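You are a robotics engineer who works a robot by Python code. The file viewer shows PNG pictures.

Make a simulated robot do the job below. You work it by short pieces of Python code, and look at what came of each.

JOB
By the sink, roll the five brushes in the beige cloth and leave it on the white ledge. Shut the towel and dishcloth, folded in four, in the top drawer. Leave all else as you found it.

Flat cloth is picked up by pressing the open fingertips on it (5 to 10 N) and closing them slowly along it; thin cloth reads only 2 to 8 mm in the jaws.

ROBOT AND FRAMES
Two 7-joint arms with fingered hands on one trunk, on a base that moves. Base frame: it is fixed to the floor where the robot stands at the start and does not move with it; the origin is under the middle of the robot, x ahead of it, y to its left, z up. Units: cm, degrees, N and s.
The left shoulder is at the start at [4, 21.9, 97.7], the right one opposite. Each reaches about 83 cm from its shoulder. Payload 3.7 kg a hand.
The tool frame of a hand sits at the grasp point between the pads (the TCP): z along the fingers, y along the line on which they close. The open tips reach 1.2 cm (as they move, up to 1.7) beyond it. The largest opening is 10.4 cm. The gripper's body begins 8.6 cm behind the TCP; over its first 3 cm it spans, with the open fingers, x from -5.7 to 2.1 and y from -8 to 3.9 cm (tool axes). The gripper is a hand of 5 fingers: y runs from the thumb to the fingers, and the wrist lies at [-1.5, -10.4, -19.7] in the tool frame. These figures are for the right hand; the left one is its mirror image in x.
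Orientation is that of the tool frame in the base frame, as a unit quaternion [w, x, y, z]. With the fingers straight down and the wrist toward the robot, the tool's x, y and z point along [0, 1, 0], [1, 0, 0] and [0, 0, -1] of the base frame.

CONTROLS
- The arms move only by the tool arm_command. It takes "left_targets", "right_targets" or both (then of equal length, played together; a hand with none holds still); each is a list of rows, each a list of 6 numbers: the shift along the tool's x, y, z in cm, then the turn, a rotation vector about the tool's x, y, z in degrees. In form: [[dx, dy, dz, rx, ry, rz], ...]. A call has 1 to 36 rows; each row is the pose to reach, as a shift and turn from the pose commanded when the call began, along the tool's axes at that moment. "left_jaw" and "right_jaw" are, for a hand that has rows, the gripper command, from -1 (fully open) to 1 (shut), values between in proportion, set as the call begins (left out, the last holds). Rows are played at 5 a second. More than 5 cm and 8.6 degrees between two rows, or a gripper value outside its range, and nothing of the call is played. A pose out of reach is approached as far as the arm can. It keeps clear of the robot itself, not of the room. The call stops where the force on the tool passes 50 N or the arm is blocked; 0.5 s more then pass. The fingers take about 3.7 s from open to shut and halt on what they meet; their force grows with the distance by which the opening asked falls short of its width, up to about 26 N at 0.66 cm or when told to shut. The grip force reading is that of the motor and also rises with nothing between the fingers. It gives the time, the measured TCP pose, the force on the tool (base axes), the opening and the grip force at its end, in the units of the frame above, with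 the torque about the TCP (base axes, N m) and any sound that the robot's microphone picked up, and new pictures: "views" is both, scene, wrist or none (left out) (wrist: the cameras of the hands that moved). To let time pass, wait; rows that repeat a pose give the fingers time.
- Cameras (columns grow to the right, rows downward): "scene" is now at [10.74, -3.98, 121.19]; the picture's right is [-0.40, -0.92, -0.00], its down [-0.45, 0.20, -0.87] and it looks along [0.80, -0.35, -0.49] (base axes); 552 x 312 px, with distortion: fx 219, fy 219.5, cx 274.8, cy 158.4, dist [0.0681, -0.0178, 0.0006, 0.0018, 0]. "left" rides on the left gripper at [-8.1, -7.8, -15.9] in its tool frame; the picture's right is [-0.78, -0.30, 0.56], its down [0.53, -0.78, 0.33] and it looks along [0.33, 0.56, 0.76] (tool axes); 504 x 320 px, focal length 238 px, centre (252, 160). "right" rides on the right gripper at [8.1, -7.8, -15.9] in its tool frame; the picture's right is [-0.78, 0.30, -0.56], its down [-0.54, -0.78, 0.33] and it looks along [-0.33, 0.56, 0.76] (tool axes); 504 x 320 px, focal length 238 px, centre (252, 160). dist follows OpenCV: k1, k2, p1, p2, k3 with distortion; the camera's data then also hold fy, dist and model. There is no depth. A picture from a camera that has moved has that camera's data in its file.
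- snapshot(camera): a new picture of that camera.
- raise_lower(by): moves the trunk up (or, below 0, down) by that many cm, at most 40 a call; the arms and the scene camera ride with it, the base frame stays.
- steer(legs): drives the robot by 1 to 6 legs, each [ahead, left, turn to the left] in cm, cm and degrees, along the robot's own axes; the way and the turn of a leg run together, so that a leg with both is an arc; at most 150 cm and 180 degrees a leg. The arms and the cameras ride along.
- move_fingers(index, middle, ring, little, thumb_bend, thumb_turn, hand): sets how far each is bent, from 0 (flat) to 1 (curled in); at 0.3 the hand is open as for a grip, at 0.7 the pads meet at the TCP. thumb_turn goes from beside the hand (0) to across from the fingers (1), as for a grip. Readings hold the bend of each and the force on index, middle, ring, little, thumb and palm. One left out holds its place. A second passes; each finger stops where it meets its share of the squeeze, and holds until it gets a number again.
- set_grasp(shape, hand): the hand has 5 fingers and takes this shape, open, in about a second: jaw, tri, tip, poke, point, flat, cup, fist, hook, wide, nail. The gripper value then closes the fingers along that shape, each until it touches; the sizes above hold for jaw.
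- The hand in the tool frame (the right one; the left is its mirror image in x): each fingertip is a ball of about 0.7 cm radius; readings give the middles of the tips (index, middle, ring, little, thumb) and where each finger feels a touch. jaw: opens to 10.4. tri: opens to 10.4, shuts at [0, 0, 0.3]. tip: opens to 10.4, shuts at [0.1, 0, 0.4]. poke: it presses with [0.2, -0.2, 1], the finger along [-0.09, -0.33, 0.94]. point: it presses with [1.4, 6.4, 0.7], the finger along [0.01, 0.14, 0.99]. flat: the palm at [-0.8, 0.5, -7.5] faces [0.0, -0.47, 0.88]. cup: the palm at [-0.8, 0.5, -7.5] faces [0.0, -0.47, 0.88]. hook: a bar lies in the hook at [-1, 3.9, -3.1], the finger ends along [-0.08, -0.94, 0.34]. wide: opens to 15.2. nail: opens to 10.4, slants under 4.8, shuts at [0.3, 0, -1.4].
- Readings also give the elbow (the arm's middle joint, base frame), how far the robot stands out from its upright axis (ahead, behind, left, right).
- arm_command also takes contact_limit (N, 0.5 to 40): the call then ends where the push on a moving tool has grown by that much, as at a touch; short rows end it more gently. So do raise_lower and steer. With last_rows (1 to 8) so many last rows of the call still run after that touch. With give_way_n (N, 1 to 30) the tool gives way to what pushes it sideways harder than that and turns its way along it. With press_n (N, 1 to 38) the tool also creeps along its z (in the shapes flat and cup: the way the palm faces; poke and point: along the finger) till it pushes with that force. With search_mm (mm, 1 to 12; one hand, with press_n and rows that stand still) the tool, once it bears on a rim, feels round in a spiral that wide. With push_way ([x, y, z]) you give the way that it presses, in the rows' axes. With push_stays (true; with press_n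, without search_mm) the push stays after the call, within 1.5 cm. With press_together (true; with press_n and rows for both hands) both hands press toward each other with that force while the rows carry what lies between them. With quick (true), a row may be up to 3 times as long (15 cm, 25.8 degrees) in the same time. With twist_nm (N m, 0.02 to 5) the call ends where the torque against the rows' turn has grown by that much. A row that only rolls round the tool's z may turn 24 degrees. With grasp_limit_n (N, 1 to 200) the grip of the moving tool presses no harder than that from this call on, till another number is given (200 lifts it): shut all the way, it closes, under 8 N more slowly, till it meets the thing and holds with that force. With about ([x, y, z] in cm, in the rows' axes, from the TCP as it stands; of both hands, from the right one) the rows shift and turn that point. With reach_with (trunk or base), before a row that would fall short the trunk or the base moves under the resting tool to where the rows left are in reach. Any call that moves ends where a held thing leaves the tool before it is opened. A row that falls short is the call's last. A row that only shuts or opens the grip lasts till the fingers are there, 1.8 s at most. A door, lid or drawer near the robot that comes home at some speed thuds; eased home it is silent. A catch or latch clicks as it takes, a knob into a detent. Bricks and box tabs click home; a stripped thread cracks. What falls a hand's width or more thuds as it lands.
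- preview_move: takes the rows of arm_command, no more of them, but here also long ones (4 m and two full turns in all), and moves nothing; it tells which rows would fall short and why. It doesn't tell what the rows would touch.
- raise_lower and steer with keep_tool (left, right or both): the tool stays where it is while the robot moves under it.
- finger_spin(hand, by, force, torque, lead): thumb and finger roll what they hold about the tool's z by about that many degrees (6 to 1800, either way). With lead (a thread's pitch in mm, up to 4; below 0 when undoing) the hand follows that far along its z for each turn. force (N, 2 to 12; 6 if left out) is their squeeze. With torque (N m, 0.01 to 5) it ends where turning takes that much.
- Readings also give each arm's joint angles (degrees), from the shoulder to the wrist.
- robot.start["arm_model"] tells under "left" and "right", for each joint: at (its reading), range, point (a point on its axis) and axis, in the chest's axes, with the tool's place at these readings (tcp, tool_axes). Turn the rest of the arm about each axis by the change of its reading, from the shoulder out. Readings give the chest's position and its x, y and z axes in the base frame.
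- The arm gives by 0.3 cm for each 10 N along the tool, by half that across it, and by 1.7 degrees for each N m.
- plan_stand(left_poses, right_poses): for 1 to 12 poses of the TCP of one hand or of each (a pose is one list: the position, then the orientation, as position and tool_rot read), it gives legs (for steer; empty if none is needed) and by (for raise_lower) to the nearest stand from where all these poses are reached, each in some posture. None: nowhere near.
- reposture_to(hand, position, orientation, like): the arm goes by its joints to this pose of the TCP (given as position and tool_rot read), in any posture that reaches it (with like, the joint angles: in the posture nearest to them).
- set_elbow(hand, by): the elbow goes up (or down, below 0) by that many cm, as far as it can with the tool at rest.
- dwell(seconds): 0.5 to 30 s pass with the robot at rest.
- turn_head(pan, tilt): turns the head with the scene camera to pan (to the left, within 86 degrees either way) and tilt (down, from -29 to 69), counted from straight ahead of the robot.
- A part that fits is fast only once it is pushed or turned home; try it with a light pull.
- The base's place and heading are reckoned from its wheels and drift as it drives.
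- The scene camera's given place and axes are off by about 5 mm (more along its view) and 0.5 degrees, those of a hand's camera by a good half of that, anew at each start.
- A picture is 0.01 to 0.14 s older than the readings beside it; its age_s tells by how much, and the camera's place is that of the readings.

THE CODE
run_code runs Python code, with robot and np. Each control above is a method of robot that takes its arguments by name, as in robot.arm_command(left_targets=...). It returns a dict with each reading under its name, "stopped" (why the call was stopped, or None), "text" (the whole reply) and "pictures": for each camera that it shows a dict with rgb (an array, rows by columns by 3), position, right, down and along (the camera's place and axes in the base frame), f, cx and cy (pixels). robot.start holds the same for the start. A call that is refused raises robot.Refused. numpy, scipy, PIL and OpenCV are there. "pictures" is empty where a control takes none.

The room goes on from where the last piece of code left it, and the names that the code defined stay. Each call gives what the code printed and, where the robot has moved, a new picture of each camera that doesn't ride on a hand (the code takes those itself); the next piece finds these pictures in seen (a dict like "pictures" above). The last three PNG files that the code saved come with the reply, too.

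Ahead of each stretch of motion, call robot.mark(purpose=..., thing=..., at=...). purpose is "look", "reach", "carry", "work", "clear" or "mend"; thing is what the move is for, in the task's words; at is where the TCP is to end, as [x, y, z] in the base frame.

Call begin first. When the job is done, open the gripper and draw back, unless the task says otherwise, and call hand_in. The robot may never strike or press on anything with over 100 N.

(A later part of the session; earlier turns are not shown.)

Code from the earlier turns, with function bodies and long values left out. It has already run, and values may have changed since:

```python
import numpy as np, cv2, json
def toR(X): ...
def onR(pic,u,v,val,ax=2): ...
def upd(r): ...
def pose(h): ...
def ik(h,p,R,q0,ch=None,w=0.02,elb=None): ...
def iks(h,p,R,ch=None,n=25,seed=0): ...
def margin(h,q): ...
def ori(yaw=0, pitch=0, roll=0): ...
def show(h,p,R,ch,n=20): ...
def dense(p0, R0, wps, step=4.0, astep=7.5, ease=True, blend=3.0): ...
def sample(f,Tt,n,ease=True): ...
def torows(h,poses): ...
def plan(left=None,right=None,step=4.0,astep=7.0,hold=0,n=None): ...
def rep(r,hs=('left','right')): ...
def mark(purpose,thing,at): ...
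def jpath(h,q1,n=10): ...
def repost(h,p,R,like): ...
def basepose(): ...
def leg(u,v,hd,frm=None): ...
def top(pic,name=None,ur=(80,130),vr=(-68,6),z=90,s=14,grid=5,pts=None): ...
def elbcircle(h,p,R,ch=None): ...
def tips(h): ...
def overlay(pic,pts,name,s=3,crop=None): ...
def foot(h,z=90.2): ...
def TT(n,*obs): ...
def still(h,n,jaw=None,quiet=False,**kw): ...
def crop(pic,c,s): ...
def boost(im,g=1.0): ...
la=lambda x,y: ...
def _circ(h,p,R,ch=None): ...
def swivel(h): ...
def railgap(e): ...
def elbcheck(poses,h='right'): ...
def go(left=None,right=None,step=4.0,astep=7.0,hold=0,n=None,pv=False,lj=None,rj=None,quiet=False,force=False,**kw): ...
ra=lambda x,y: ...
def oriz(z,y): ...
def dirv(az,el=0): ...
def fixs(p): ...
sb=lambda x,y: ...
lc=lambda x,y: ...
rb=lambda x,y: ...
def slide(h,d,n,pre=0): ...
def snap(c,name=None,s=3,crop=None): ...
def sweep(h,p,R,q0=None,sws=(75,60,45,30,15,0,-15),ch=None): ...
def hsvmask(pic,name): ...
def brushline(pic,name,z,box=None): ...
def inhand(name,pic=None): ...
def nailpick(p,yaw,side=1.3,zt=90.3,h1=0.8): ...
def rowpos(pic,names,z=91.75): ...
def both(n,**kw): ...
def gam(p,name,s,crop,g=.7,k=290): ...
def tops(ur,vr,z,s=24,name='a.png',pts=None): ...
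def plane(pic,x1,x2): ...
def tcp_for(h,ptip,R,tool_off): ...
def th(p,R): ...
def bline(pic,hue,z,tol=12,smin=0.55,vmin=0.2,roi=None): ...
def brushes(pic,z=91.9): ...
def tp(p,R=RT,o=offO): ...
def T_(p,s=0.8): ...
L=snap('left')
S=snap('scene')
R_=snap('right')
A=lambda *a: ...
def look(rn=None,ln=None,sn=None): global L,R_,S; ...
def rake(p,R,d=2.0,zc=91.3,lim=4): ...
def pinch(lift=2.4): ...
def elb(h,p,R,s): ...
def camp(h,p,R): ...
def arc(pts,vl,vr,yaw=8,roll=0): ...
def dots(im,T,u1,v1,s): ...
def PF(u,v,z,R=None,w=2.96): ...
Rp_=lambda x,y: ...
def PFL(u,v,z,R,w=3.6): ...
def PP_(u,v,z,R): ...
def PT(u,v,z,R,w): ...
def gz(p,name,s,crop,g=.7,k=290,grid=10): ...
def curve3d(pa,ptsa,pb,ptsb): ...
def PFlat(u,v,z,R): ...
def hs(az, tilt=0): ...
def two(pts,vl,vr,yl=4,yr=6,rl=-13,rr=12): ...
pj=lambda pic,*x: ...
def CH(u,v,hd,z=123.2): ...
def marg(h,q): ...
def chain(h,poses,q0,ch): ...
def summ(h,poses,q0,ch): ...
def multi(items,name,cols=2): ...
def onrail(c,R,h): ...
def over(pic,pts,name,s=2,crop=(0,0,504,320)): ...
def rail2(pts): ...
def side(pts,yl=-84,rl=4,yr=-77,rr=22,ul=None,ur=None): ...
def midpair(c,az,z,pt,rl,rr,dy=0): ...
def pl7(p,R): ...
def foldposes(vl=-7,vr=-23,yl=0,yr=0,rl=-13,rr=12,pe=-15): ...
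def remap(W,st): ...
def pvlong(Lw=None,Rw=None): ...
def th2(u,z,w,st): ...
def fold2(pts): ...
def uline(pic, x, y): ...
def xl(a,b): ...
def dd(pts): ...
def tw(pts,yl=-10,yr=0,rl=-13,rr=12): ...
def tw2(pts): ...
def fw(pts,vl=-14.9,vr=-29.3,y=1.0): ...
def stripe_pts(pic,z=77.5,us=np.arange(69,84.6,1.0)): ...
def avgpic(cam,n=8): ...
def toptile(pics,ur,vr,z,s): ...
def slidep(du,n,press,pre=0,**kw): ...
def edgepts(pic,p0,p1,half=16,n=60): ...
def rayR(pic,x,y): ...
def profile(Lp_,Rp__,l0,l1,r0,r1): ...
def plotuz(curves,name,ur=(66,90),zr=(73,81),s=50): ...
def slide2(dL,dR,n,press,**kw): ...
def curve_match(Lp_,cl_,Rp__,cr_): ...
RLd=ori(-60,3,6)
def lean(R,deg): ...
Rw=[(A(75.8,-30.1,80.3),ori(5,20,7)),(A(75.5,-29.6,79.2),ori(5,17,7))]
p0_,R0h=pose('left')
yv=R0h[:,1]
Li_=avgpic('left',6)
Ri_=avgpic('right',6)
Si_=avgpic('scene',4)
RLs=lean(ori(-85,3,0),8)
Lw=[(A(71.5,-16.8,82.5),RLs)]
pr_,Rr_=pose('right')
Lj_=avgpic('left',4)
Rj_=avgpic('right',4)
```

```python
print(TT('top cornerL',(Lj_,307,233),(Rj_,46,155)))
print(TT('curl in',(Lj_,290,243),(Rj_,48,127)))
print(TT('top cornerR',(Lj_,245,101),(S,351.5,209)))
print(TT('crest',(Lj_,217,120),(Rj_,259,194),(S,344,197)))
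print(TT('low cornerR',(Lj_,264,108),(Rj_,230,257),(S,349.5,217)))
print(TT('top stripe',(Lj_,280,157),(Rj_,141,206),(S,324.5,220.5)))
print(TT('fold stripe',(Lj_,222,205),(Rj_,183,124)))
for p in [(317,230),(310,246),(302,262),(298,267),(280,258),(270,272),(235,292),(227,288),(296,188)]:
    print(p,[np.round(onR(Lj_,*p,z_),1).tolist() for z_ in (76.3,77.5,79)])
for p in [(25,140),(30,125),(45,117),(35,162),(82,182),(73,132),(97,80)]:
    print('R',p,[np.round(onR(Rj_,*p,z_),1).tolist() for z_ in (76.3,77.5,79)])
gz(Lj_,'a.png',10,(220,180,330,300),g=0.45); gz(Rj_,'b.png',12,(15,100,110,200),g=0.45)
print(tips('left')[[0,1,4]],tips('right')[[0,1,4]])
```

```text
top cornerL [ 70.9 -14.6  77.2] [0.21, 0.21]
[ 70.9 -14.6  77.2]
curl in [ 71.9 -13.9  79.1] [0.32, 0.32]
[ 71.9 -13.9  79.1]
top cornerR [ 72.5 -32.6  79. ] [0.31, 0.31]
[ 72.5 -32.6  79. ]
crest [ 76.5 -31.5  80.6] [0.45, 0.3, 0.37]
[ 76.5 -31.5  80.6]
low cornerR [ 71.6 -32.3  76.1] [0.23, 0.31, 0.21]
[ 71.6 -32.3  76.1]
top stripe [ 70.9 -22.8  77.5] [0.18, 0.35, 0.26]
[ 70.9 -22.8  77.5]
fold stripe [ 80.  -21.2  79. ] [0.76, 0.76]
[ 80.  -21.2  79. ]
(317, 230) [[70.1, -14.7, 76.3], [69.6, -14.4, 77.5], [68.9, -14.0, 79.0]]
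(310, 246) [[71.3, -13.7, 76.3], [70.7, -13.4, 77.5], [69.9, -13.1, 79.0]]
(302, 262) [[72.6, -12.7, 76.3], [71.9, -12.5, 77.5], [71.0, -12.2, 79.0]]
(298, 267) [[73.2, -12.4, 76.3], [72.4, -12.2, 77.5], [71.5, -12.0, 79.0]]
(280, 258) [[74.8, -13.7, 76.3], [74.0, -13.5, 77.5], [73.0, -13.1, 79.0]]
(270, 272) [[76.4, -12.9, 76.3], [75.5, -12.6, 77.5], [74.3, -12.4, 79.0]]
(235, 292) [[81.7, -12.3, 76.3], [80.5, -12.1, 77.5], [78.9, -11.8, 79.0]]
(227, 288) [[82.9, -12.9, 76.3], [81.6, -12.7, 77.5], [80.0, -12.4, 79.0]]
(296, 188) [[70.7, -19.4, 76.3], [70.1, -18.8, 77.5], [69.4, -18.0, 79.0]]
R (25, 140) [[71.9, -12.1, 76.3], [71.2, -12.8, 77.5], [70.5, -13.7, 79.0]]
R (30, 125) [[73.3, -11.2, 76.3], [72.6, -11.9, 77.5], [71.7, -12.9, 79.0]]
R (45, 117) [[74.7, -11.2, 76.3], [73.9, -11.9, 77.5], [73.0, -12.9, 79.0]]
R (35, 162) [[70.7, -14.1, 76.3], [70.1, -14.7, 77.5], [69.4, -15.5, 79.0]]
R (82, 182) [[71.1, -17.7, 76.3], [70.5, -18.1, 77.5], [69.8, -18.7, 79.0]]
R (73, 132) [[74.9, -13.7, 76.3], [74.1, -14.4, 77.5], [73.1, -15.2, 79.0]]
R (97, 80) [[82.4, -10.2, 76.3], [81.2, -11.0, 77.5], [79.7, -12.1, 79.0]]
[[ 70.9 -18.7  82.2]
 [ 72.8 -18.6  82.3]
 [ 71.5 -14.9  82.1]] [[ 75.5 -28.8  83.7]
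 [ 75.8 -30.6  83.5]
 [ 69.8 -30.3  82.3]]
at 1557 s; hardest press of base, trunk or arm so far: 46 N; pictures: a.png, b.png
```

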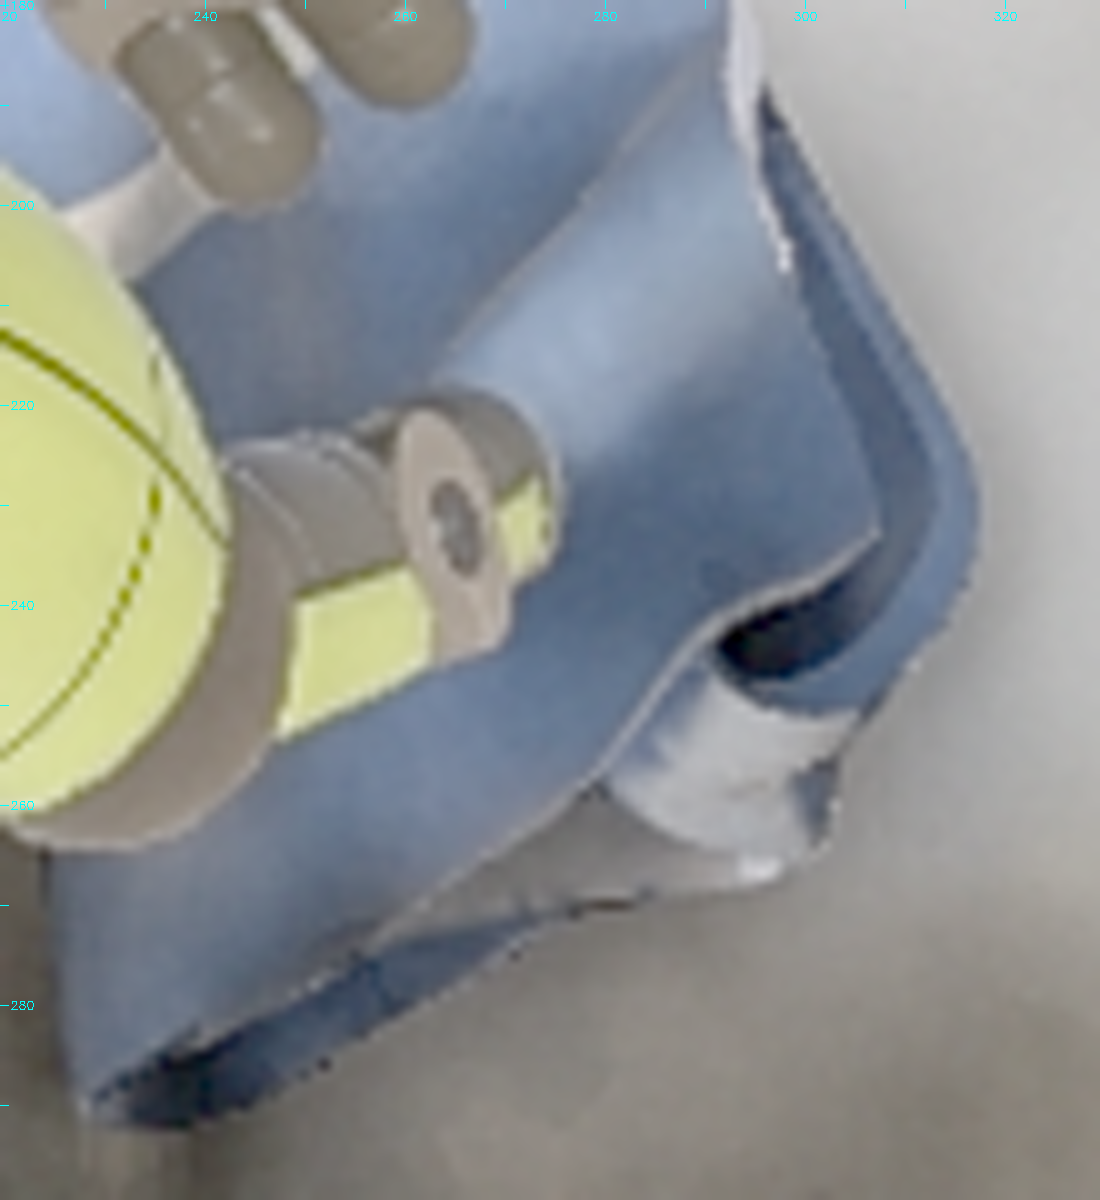

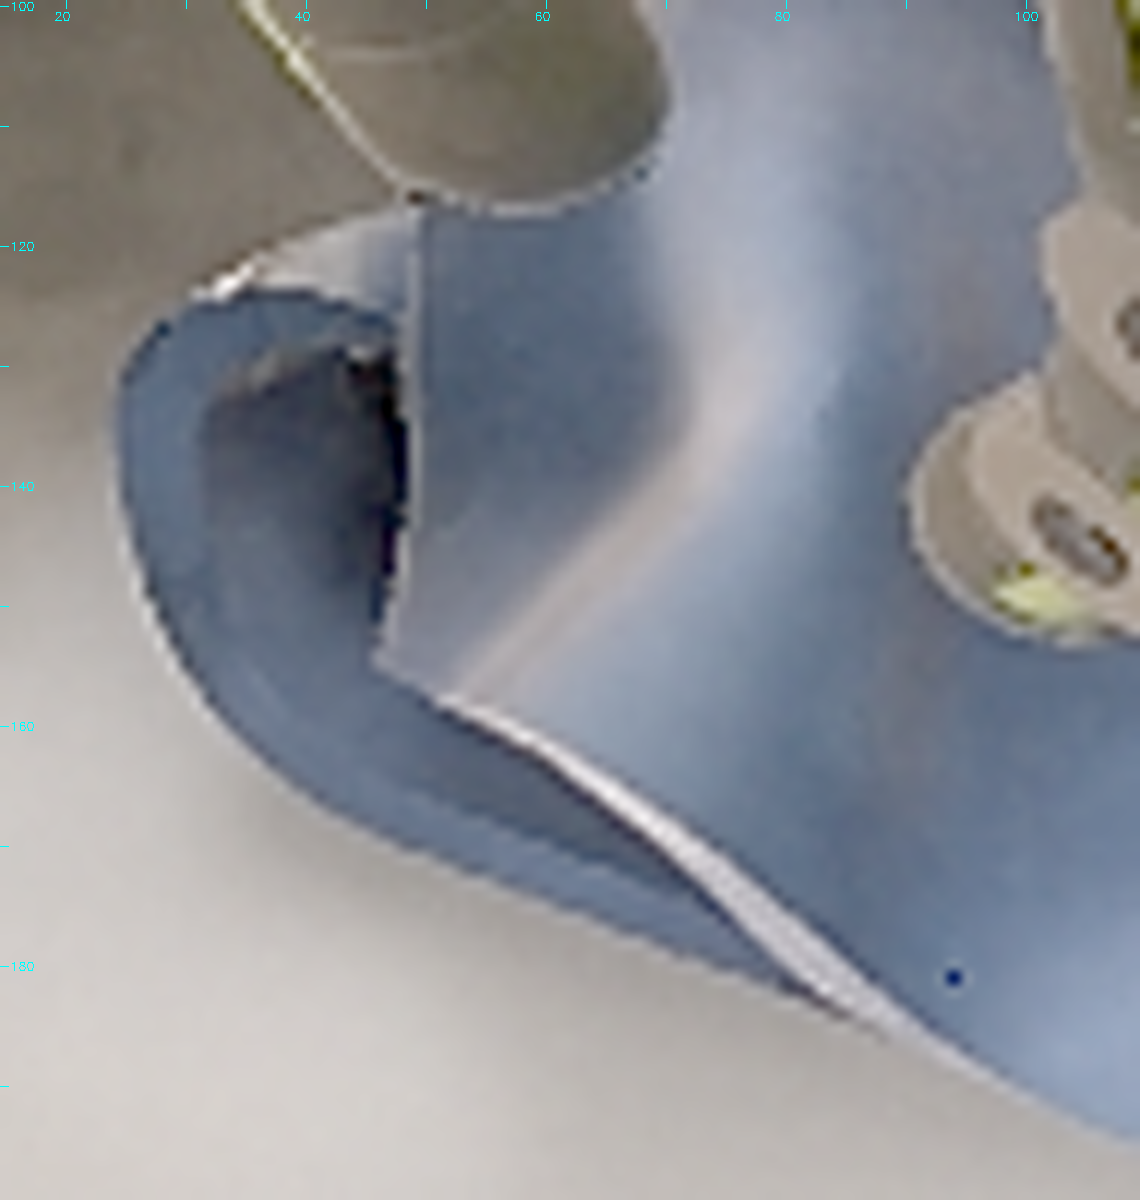

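```python
RLs=lean(ori(-86,0,0),2); RRs=ori(5,8,6)
def tipoff(h,i):
    p_,R_h=pose(h); return R_h.T@(tips(h)[i]-p_)
oT=tipoff('left',4); oM=(tipoff('right',0)+tipoff('right',1))/2
print(oT,oM)
pLa=A(71.3,-14.4,81.3)-RLs@oT; pLb=A(71.3,-14.4,78.4)-RLs@oT
pRa=A(76.6,-30.0,82.0)-RRs@oM; pRb=A(76.1,-30.0,80.2)-RRs@oM; pRc=A(75.2,-30.0,78.5)-RRs@oM
Lw=[(pLa,RLs),((pLa+pLb)/2,RLs),(pLb,RLs)]; Rw=[(pRa,RRs),(pRb,RRs),(pRc,RRs)]
print(pLb,pRa,pRc); print(pvlong(Lw,Rw))
mark('mend','towel',pRc)
r=go(left=Lw,right=Rw,step=0.7,contact_limit=8)
rows=[[0]*6]*7
r=robot.arm_command(left_targets=rows,right_targets=rows,press_n=4); upd(r); rep(r)
print(tips('left')[[0,1,4]],tips('right')[[0,1,4]])
look(); gz(L,'a.png',4,(150,40,400,300),g=0.6); gz(R_,'b.png',3,(0,20,330,320),g=0.6); gz(S,'c.png',9,(280,175,380,245))
```

```text
[-0.  -1.9  0.2] [0.  2.9 0.4]
[ 71.5 -16.3  78.7] [ 73.6 -30.3  82. ] [ 72.2 -30.3  78.5]
every row is in reach
left fingertips at the last pose, as now bent (base frame): [[67.0, -28.8, 78.3], [68.8, -28.9, 78.3], [70.4, -26.4, 84.4], [71.6, -26.4, 85.0], [68.2, -25.1, 78.4]]
right fingertips at the last pose, as now bent (base frame): [[69.8, -40.1, 78.6], [69.8, -41.9, 78.4], [65.2, -43.8, 83.6], [64.9, -45.0, 84.1], [63.9, -40.6, 77.7]]
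t 1559.2 stopped: None
  left [ 71.4 -16.3  78.7] z [0.03, -0.0, -1.0] yaw -86 F [-1.9  0.6  1.9] w 2.18 gf 0.0 ff [0.0, 0.1, 0.0, 0.0, 0.0, 0.0] elb [ 54.8  16.9 107.8] q [ 60.  -9. -90.  45.  88. -41. -42.]
  right [ 72.3 -30.3  78.6] z [0.13, 0.11, -0.98] yaw 5 F [ 0.7 -0.7  2.3] w 4.44 gf 0.0 ff [0.1, 0.0, 0.1, 0.0, 0.1, 0.0] elb [ 31.4 -26.8  92.3] q [   3.   11.   16.   96. -148.   62.  158.]
t 1560.9 stopped: None
  left [ 71.4 -16.4  78.4] z [0.03, -0.0, -1.0] yaw -86 F [-2.2  0.2  2.5] w 2.32 gf 0.2 ff [0.0, 0.0, 0.0, 0.1, 0.0, 0.0] elb [ 54.6  16.7 107.6] q [ 60.  -9. -89.  44.  89. -41. -43.]
  right [ 72.3 -30.3  78.4] z [0.13, 0.12, -0.98] yaw 5 F [0.  0.  3.8] w 4.34 gf 0.1 ff [0.0, 0.0, 0.1, 0.1, 0.0, 0.1] elb [ 31.4 -26.8  92.3] q [   3.   11.   16.   96. -148.   61.  158.]
[[ 70.7 -18.2  78. ]
 [ 72.5 -18.2  78. ]
 [ 71.3 -14.4  78.1]] [[ 75.  -29.   78.4]
 [ 75.3 -30.9  78.3]
 [ 69.3 -30.5  77.7]]
at 1561 s; hardest press of base, trunk or arm so far: 46 N; pictures: scene, a.png, b.png, c.png
```

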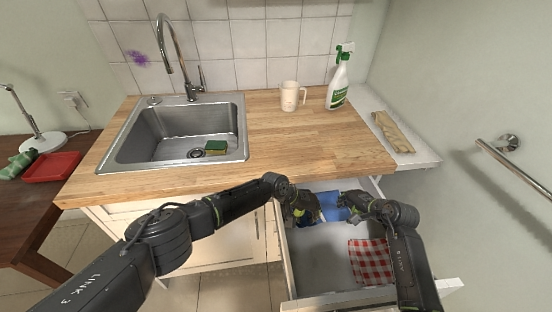

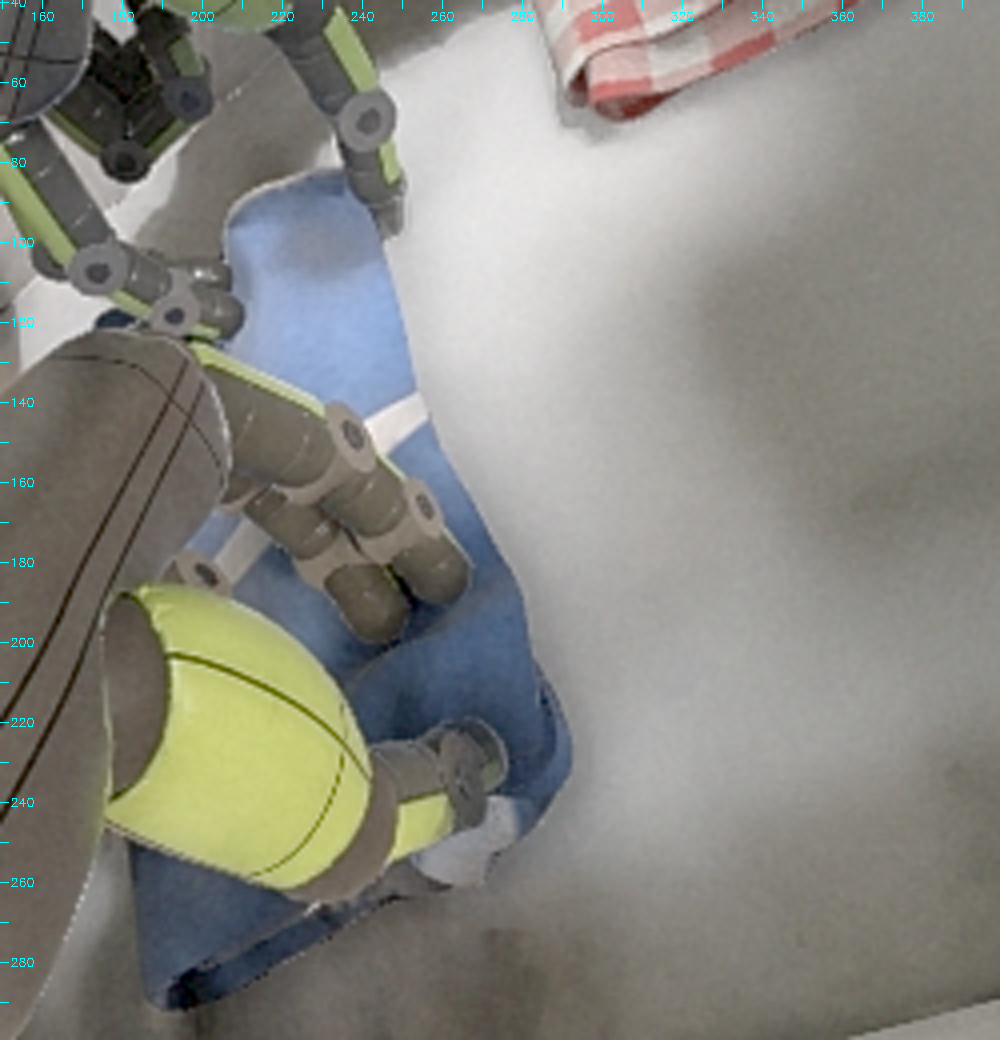

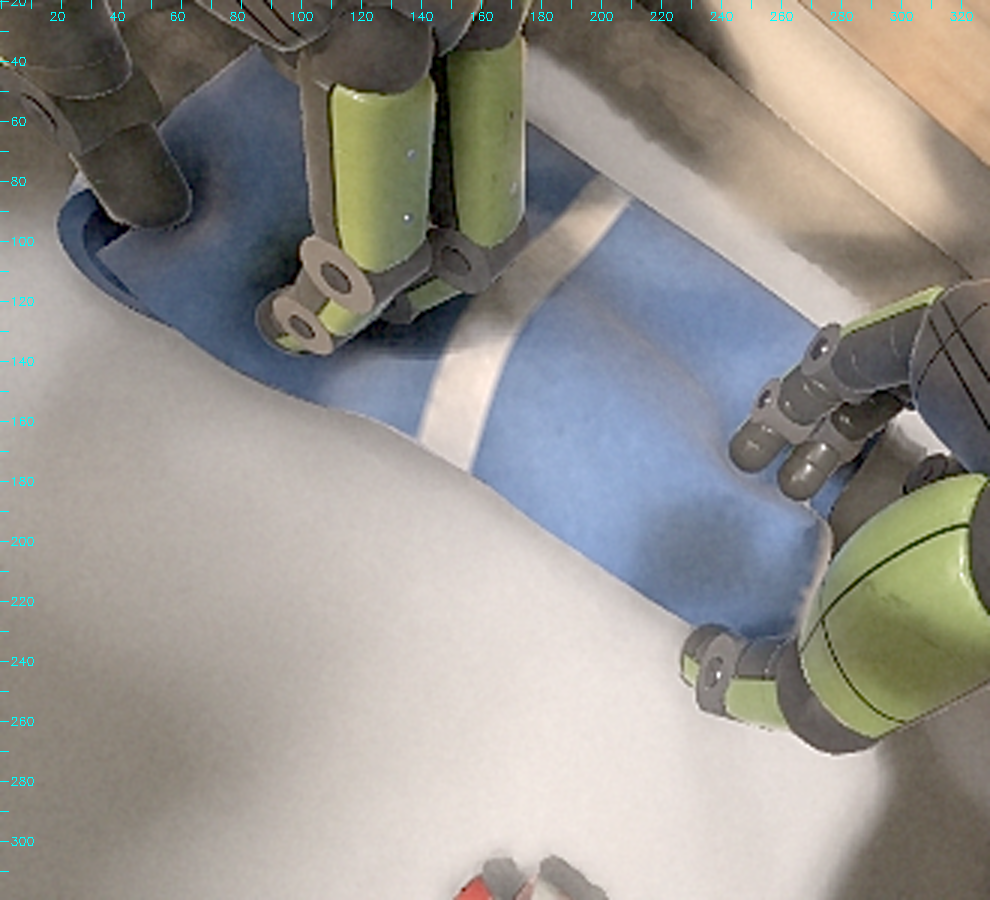

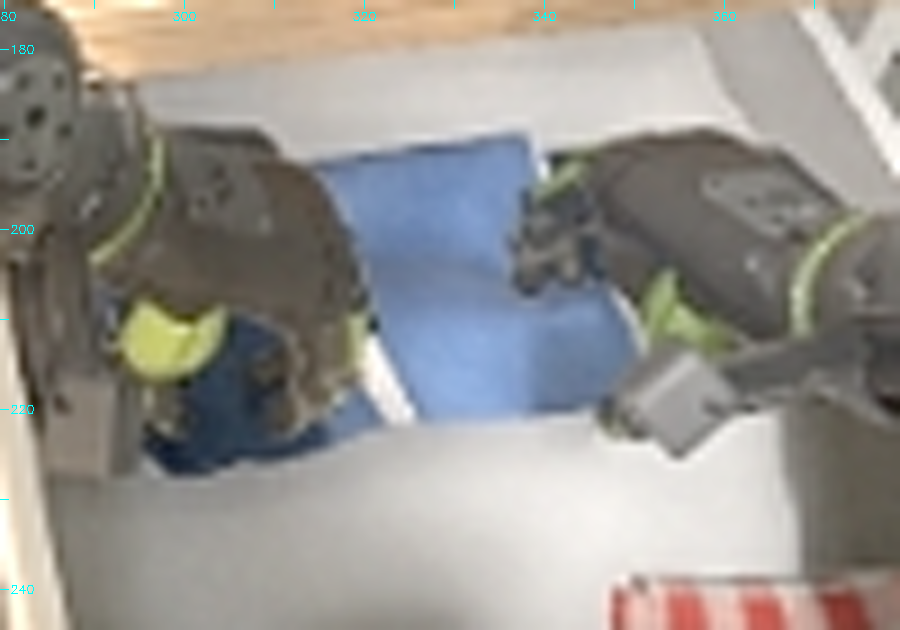

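```python
slide2((0,-2.2,0),(0,-2.2,0),6,4)
p0_,R0h=pose('left')
nrow=9
rowsL=[[0,-min(2.0,0.28*k),0,0,0,0] for k in range(nrow)]
r=robot.arm_command(left_targets=rowsL,right_targets=[[0]*6]*nrow,press_n=4,left_jaw=-0.24); upd(r); rep(r)
print(tips('left')[[0,1,4]],tips('right')[[0,1,4]])
look(); gz(L,'a.png',4,(150,40,400,320),g=0.6); gz(R_,'b.png',3,(0,20,330,320),g=0.6); gz(S,'c.png',9,(280,175,380,245))
```

```text
t 1562.7 stopped: None
  left [ 71.4 -18.6  78.2] z [0.03, -0.0, -1.0] yaw -86 F [-1.5  1.8  3.3] w 2.5 gf 0.0 ff [0.0, 0.0, 0.0, 0.0, 0.0, 0.0] elb [ 53.7  13.6 107.8] q [ 59. -15. -88.  36.  90. -42. -47.]
  right [ 72.3 -32.4  78.3] z [0.13, 0.12, -0.98] yaw 5 F [0.3 1.1 4.2] w 4.44 gf 0.0 ff [0.0, 0.0, 0.0, 0.1, 0.0, 0.0] elb [ 31.6 -28.   92.6] q [   4.   13.   18.   93. -145.   61.  155.]
t 1565.8 stopped: None
  left [ 71.2 -16.7  77.8] z [0.03, -0.0, -1.0] yaw -86 F [-1.8 -1.   2.4] w 6.38 gf 0.1 ff [0.0, 0.0, 0.1, 0.1, 0.0, 0.0] elb [ 54.2  16.2 107.1] q [ 59. -10. -88.  42.  88. -41. -45.]
  right [ 72.3 -32.5  78.3] z [0.13, 0.12, -0.98] yaw 5 F [-0.9  0.4  4.3] w 4.44 gf 0.0 ff [0.0, 0.0, 0.0, 0.0, 0.1, 0.0] elb [ 31.7 -28.   92.6] q [   4.   13.   18.   93. -145.   61.  155.]
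[[ 70.7 -20.6  77.4]
 [ 72.4 -20.6  77.5]
 [ 70.9 -12.6  77.5]] [[ 75.1 -31.3  78.5]
 [ 75.3 -33.1  78.2]
 [ 69.3 -32.7  77.6]]
at 1566 s; hardest press of base, trunk or arm so far: 46 N; pictures: scene, a.png, b.png, c.png
```

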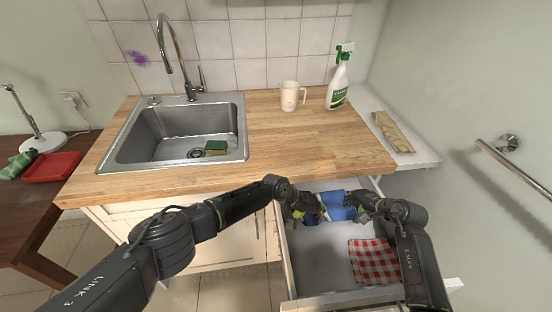

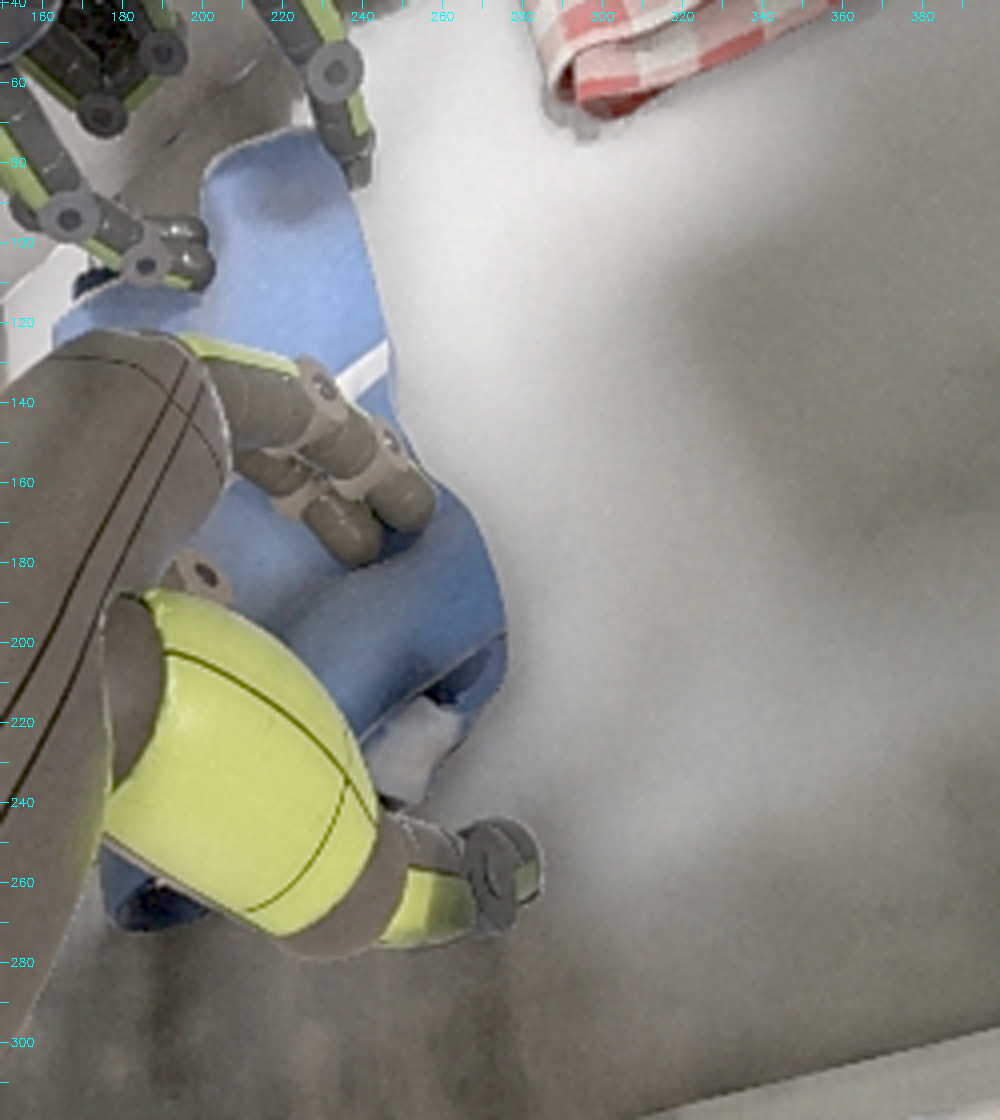

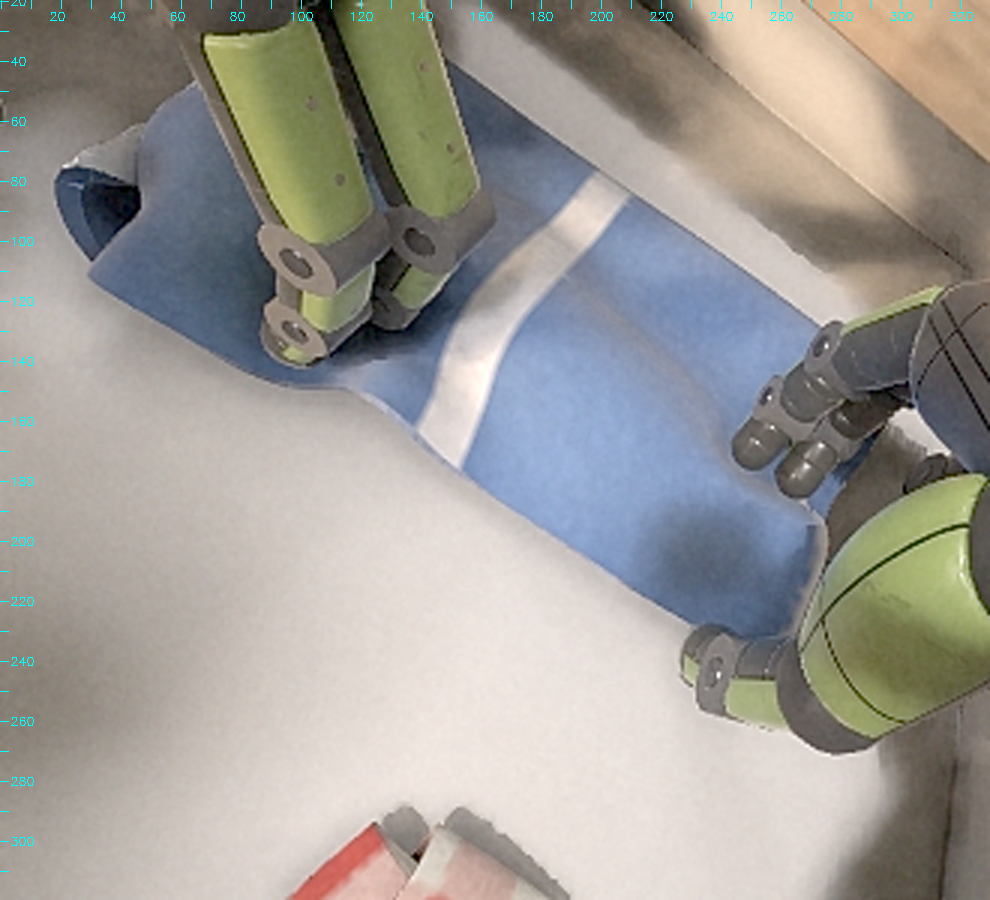

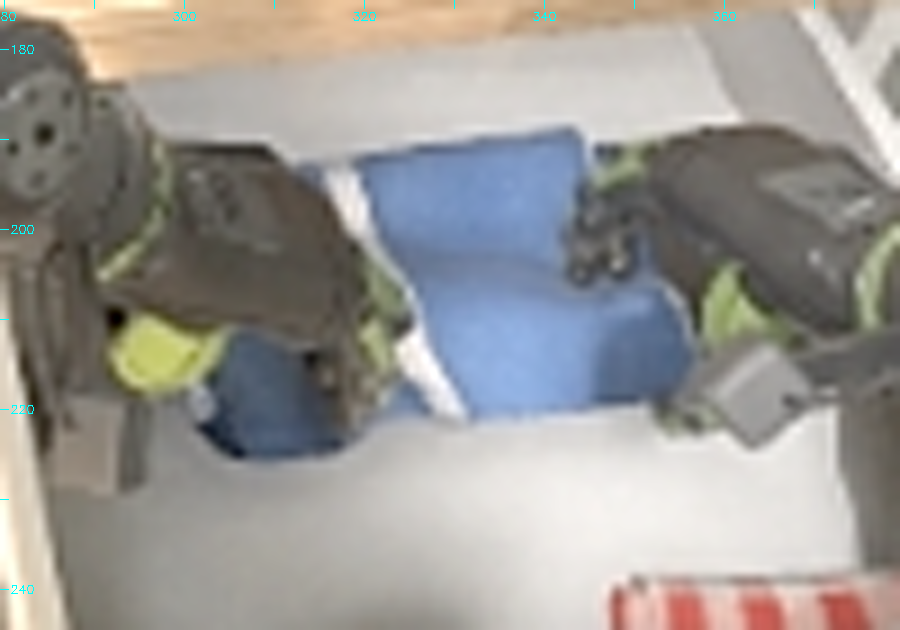

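```python
Lk_=avgpic('left',8); Rk_=avgpic('right',8)
gz(Lk_,'a.png',14,(215,165,295,255),g=0.45); gz(Rk_,'b.png',14,(10,40,90,130),g=0.45)
print(TT('top cornerL',(Lk_,276,197),(Rk_,30,110)))
print(TT('curl in',(Lk_,255,213),(Rk_,47,85)))
print(TT('curl in back',(Lk_,240,225),(Rk_,48,61)))
for p in [(276,205),(265,222),(257,238),(251,242),(240,238),(195,271),(178,268)]:
    print(p,[np.round(onR(Lk_,*p,z_),1).tolist() for z_ in (76.3,77.5,79)])
for p in [(18,85),(21,75),(35,67),(48,61),(30,105)]:
    print('R',p,[np.round(onR(Rk_,*p,z_),1).tolist() for z_ in (76.3,77.5,79)])
```

```text
top cornerL [ 69.8 -16.7  77.2] [0.29, 0.29]
[ 69.8 -16.7  77.2]
curl in [ 71.8 -16.1  77.7] [0.27, 0.27]
[ 71.8 -16.1  77.7]
curl in back [ 72.8 -15.4  78.6] [0.26, 0.26]
[ 72.8 -15.4  78.6]
(276, 205) [[70.1, -16.4, 76.3], [69.5, -15.9, 77.5], [68.8, -15.3, 79.0]]
(265, 222) [[71.6, -15.5, 76.3], [70.9, -15.1, 77.5], [70.0, -14.5, 79.0]]
(257, 238) [[72.7, -14.6, 76.3], [72.0, -14.2, 77.5], [71.0, -13.8, 79.0]]
(251, 242) [[73.4, -14.5, 76.3], [72.6, -14.1, 77.5], [71.6, -13.7, 79.0]]
(240, 238) [[74.4, -15.2, 76.3], [73.6, -14.8, 77.5], [72.5, -14.3, 79.0]]
(195, 271) [[80.4, -14.2, 76.3], [79.1, -13.8, 77.5], [77.5, -13.4, 79.0]]
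(178, 268) [[82.8, -15.1, 76.3], [81.3, -14.7, 77.5], [79.5, -14.2, 79.0]]
R (18, 85) [[71.7, -14.2, 76.3], [71.0, -15.1, 77.5], [70.2, -16.2, 79.0]]
R (21, 75) [[72.5, -13.6, 76.3], [71.8, -14.5, 77.5], [70.8, -15.7, 79.0]]
R (35, 67) [[73.7, -13.5, 76.3], [72.9, -14.4, 77.5], [71.9, -15.6, 79.0]]
R (48, 61) [[74.9, -13.4, 76.3], [74.0, -14.4, 77.5], [72.8, -15.6, 79.0]]
R (30, 105) [[70.9, -15.8, 76.3], [70.3, -16.6, 77.5], [69.5, -17.5, 79.0]]
at 1566 s; hardest press of base, trunk or arm so far: 46 N; pictures: a.png, b.png
```

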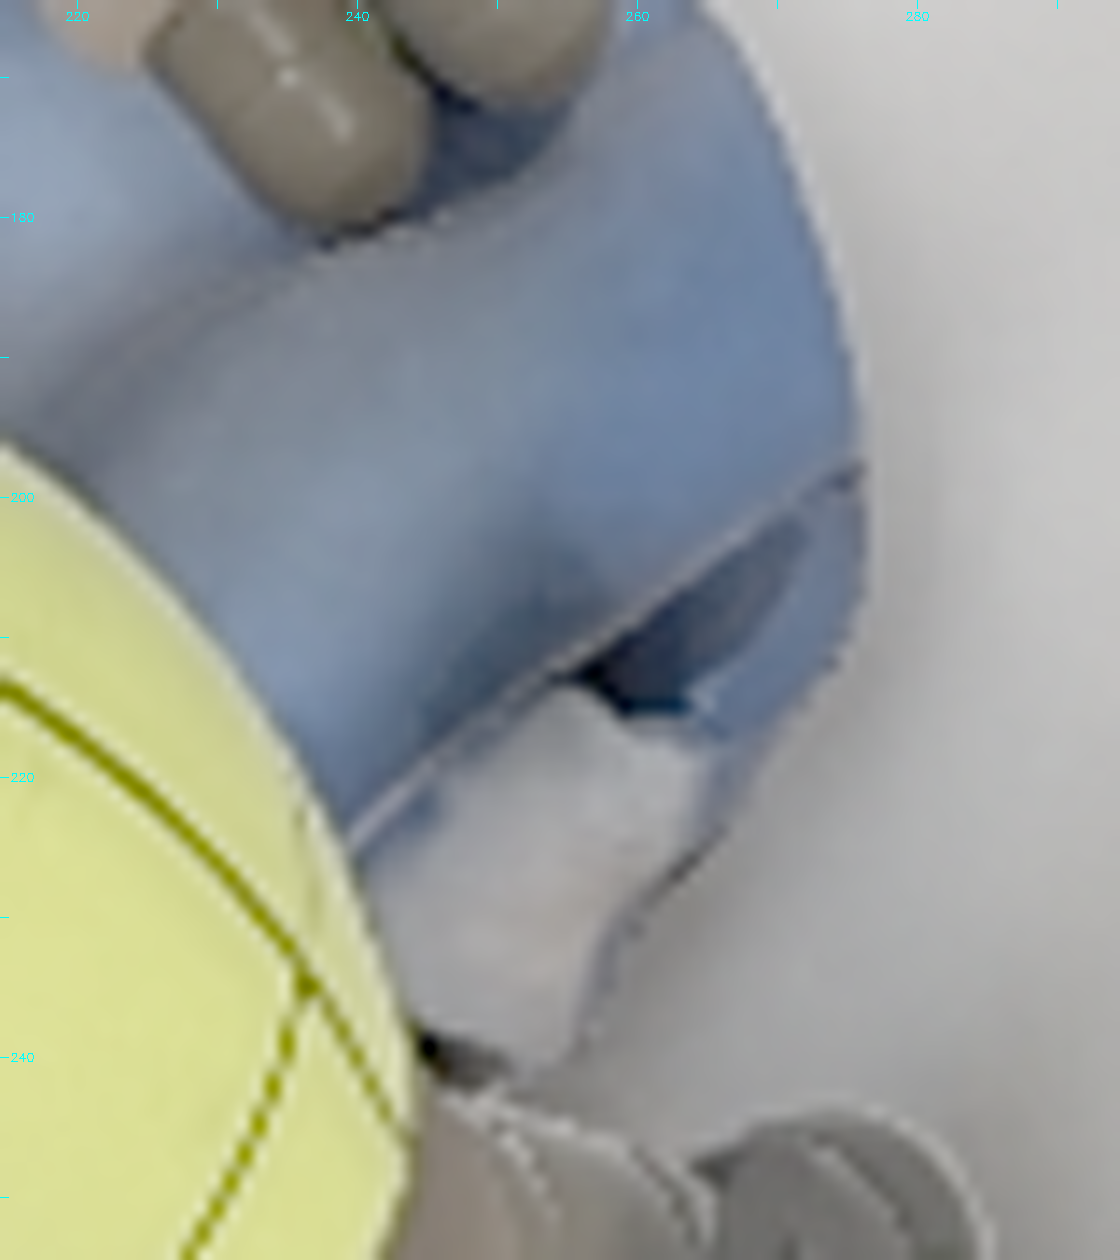

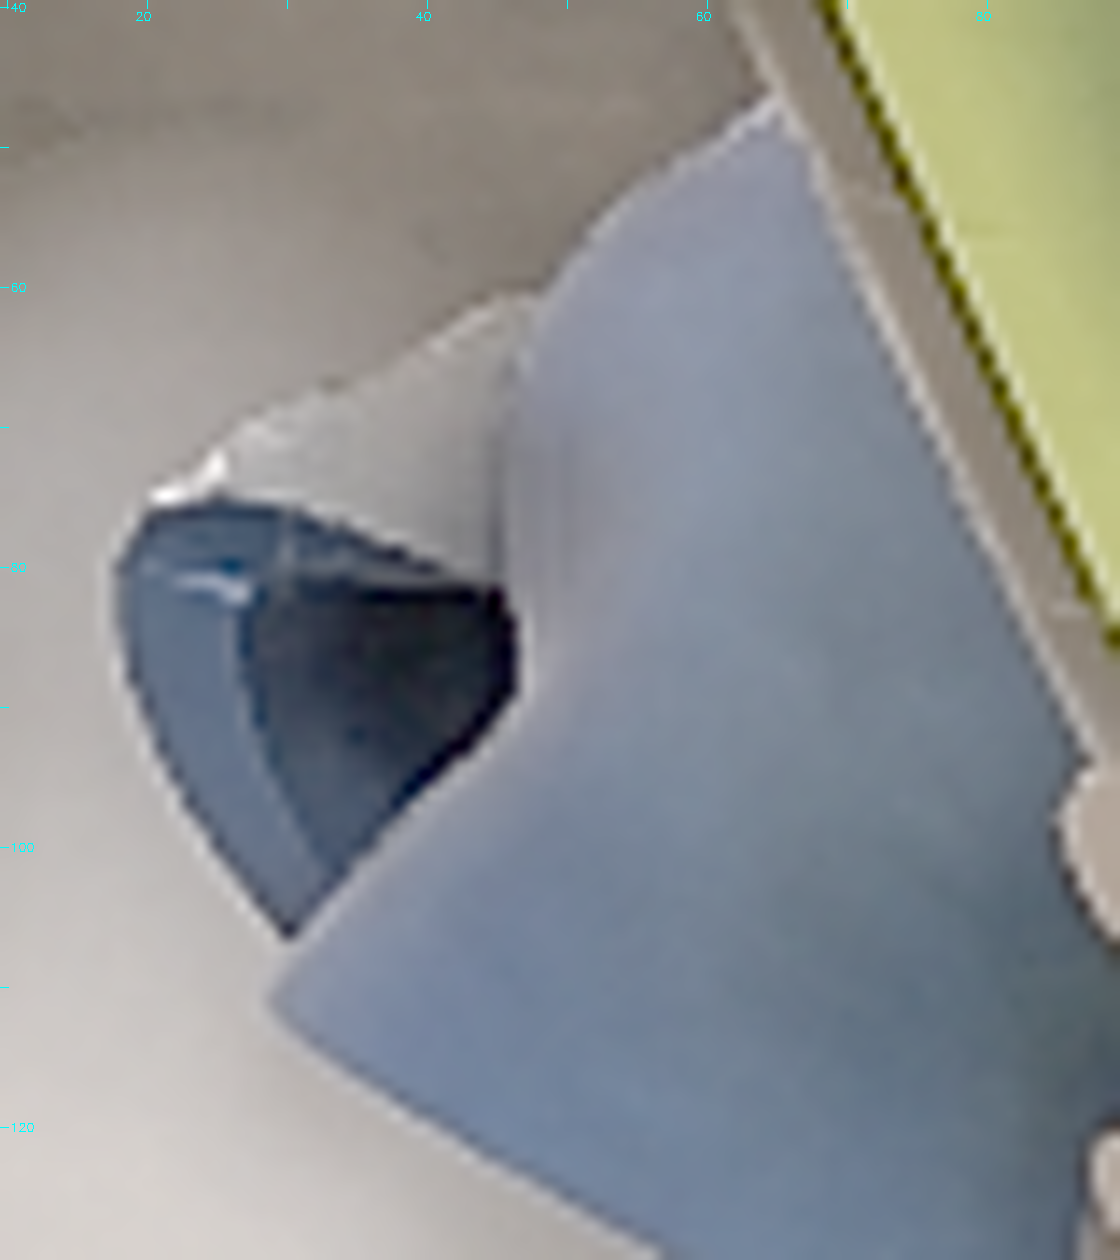

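```python
RLt=lean(ori(-70,0,0),9)
oT=A(0,-2.55,0.25)
pA_=A(72.7,-15.4,80.3)-RLt@oT; pB_=A(72.7,-15.4,78.2)-RLt@oT
p0_,R0h=pose('left')
Lw=[(p0_+A(0.3,0,2.4),R0h),(pA_,RLt)]
print(pA_,pB_); print(pvlong(Lw+[(pB_,RLt)],None))
mark('mend','towel',pB_)
r=go(left=[Lw[0]],n=3,quiet=True)
r=go(left=[Lw[1]],n=6,lj=0.29,quiet=True)
r=go(left=[(pB_,RLt)],step=0.7,quiet=True)
r=robot.arm_command(left_targets=[[0]*6]*7,press_n=6); upd(r); rep(r)
print(tips('left')[[0,1,4]])
look(); gz(L,'a.png',5,(170,130,330,300),g=0.5); gz(R_,'b.png',6,(0,20,170,180),g=0.5)
```

```text
[ 73.5 -17.8  80.7] [ 73.5 -17.8  78.6]
every row is in reach
left fingertips at the last pose, as now bent (base frame): [[70.1, -32.6, 78.2], [71.7, -32.4, 78.5], [71.5, -27.3, 84.2], [72.5, -27.0, 85.1], [69.3, -24.6, 78.0]]
t 1571.9 stopped: None
  left [ 73.6 -17.8  78.4] z [0.16, -0.01, -0.99] yaw -70 F [-2.4  1.1  4.8] w 3.6 gf 0.1 ff [0.1, 0.0, 0.0, 0.0, 0.0, 0.0] elb [ 54.4  16.7 107.2] q [ 59.  -9. -93.  50.  61. -32.  -7.]
  right [ 72.3 -32.4  78.3] z [0.13, 0.12, -0.98] yaw 5 F [-0.3  0.8  3.9] w 4.36 gf 0.1 ff [0.0, 0.0, 0.0, 0.0, 0.1, 0.1] elb [ 31.7 -28.   92.6] q [   4.   13.   18.   93. -145.   61.  155.]
[[ 73.8 -20.5  78.1]
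 [ 75.4 -19.9  78.3]
 [ 72.7 -15.3  78. ]]
at 1572 s; hardest press of base, trunk or arm so far: 46 N; pictures: scene, a.png, b.png
```

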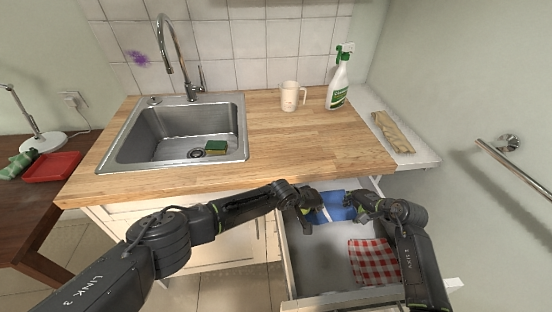

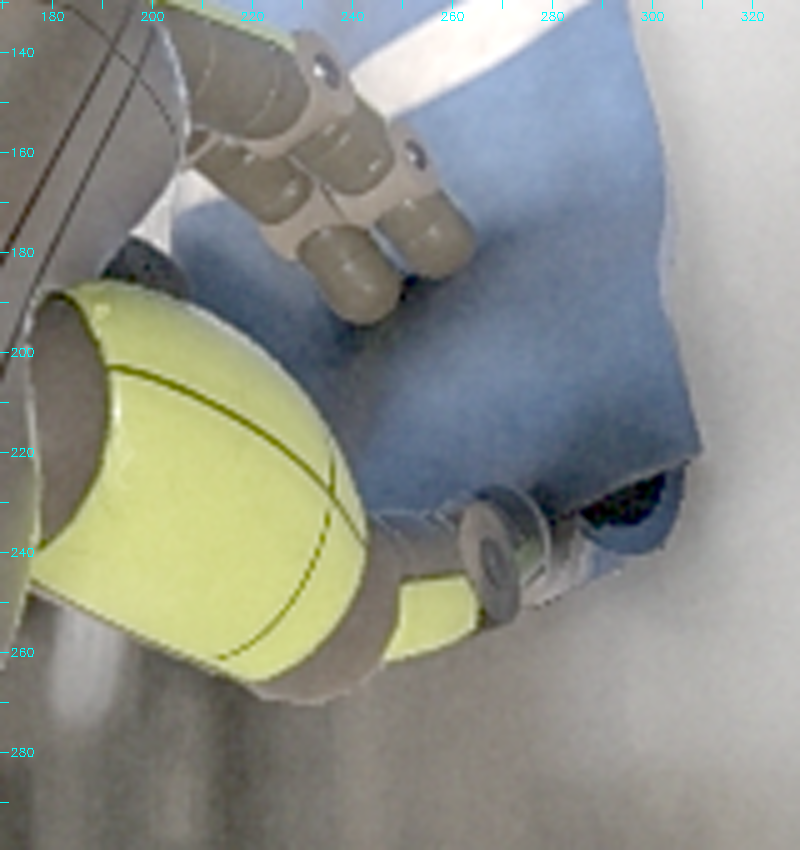

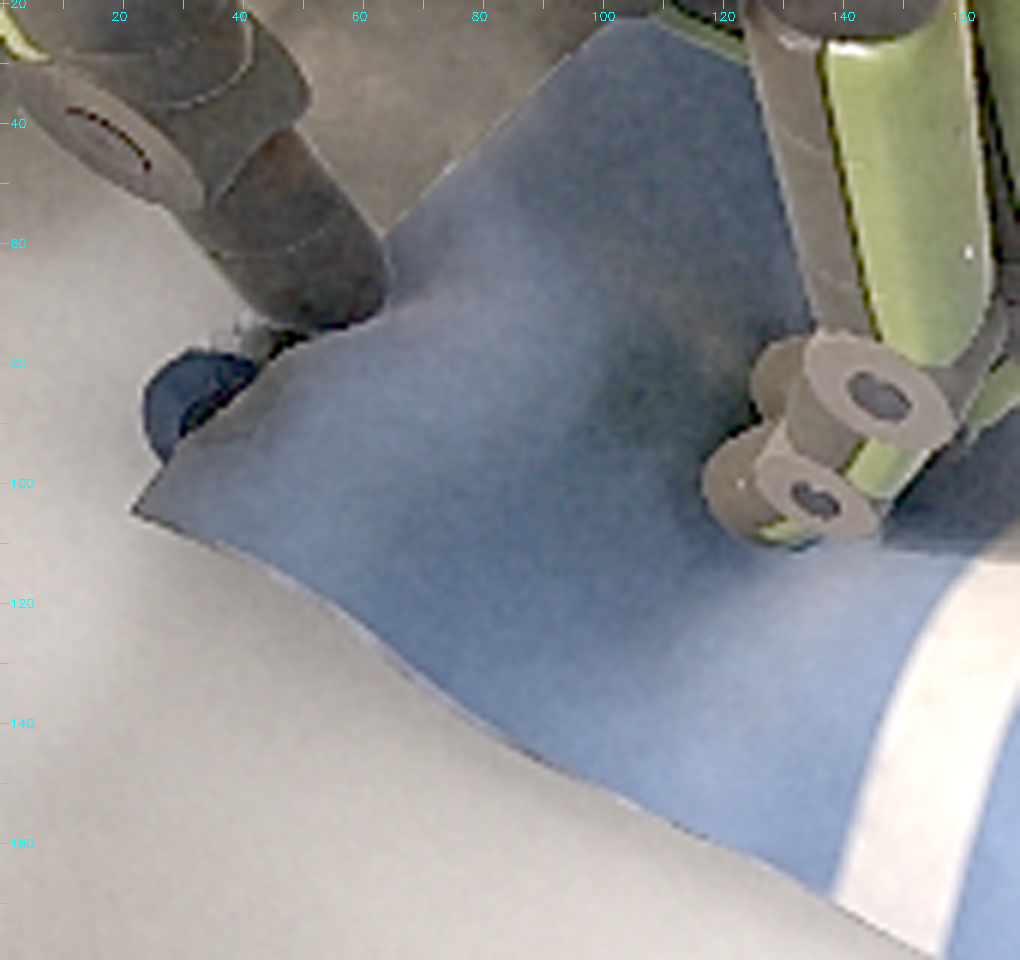

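```python
nrow=9
rowsL=[[0,-min(1.7,0.28*k),0,0,0,0] for k in range(nrow)]
r=robot.arm_command(left_targets=rowsL,press_n=6,left_jaw=-0.36); upd(r); rep(r)
print(tips('left')[[0,1,4]])
look(); gz(L,'a.png',5,(170,130,330,300),g=0.5); gz(R_,'b.png',6,(0,20,170,180),g=0.5)
```

```text
t 1575.2 stopped: None
  left [ 73.2 -16.3  78.1] z [0.16, -0.01, -0.99] yaw -70 F [-1.1 -0.7  6.4] w 6.96 gf 0.0 ff [0.0, 0.0, 0.0, 0.1, 0.1, 0.1] elb [ 54.6  18.8 106.7] q [ 59.  -5. -93.  55.  56. -32.  -3.]
  right [ 72.3 -32.4  78.3] z [0.13, 0.11, -0.98] yaw 5 F [0.1 0.3 3.9] w 4.48 gf 0.1 ff [0.0, 0.0, 0.0, 0.0, 0.0, 0.1] elb [ 31.7 -28.   92.6] q [   4.   13.   18.   93. -145.   61.  155.]
[[ 73.8 -20.7  77.8]
 [ 75.6 -20.   78.1]
 [ 71.8 -12.3  77.5]]
at 1575 s; hardest press of base, trunk or arm so far: 46 N; pictures: scene, a.png, b.png
```

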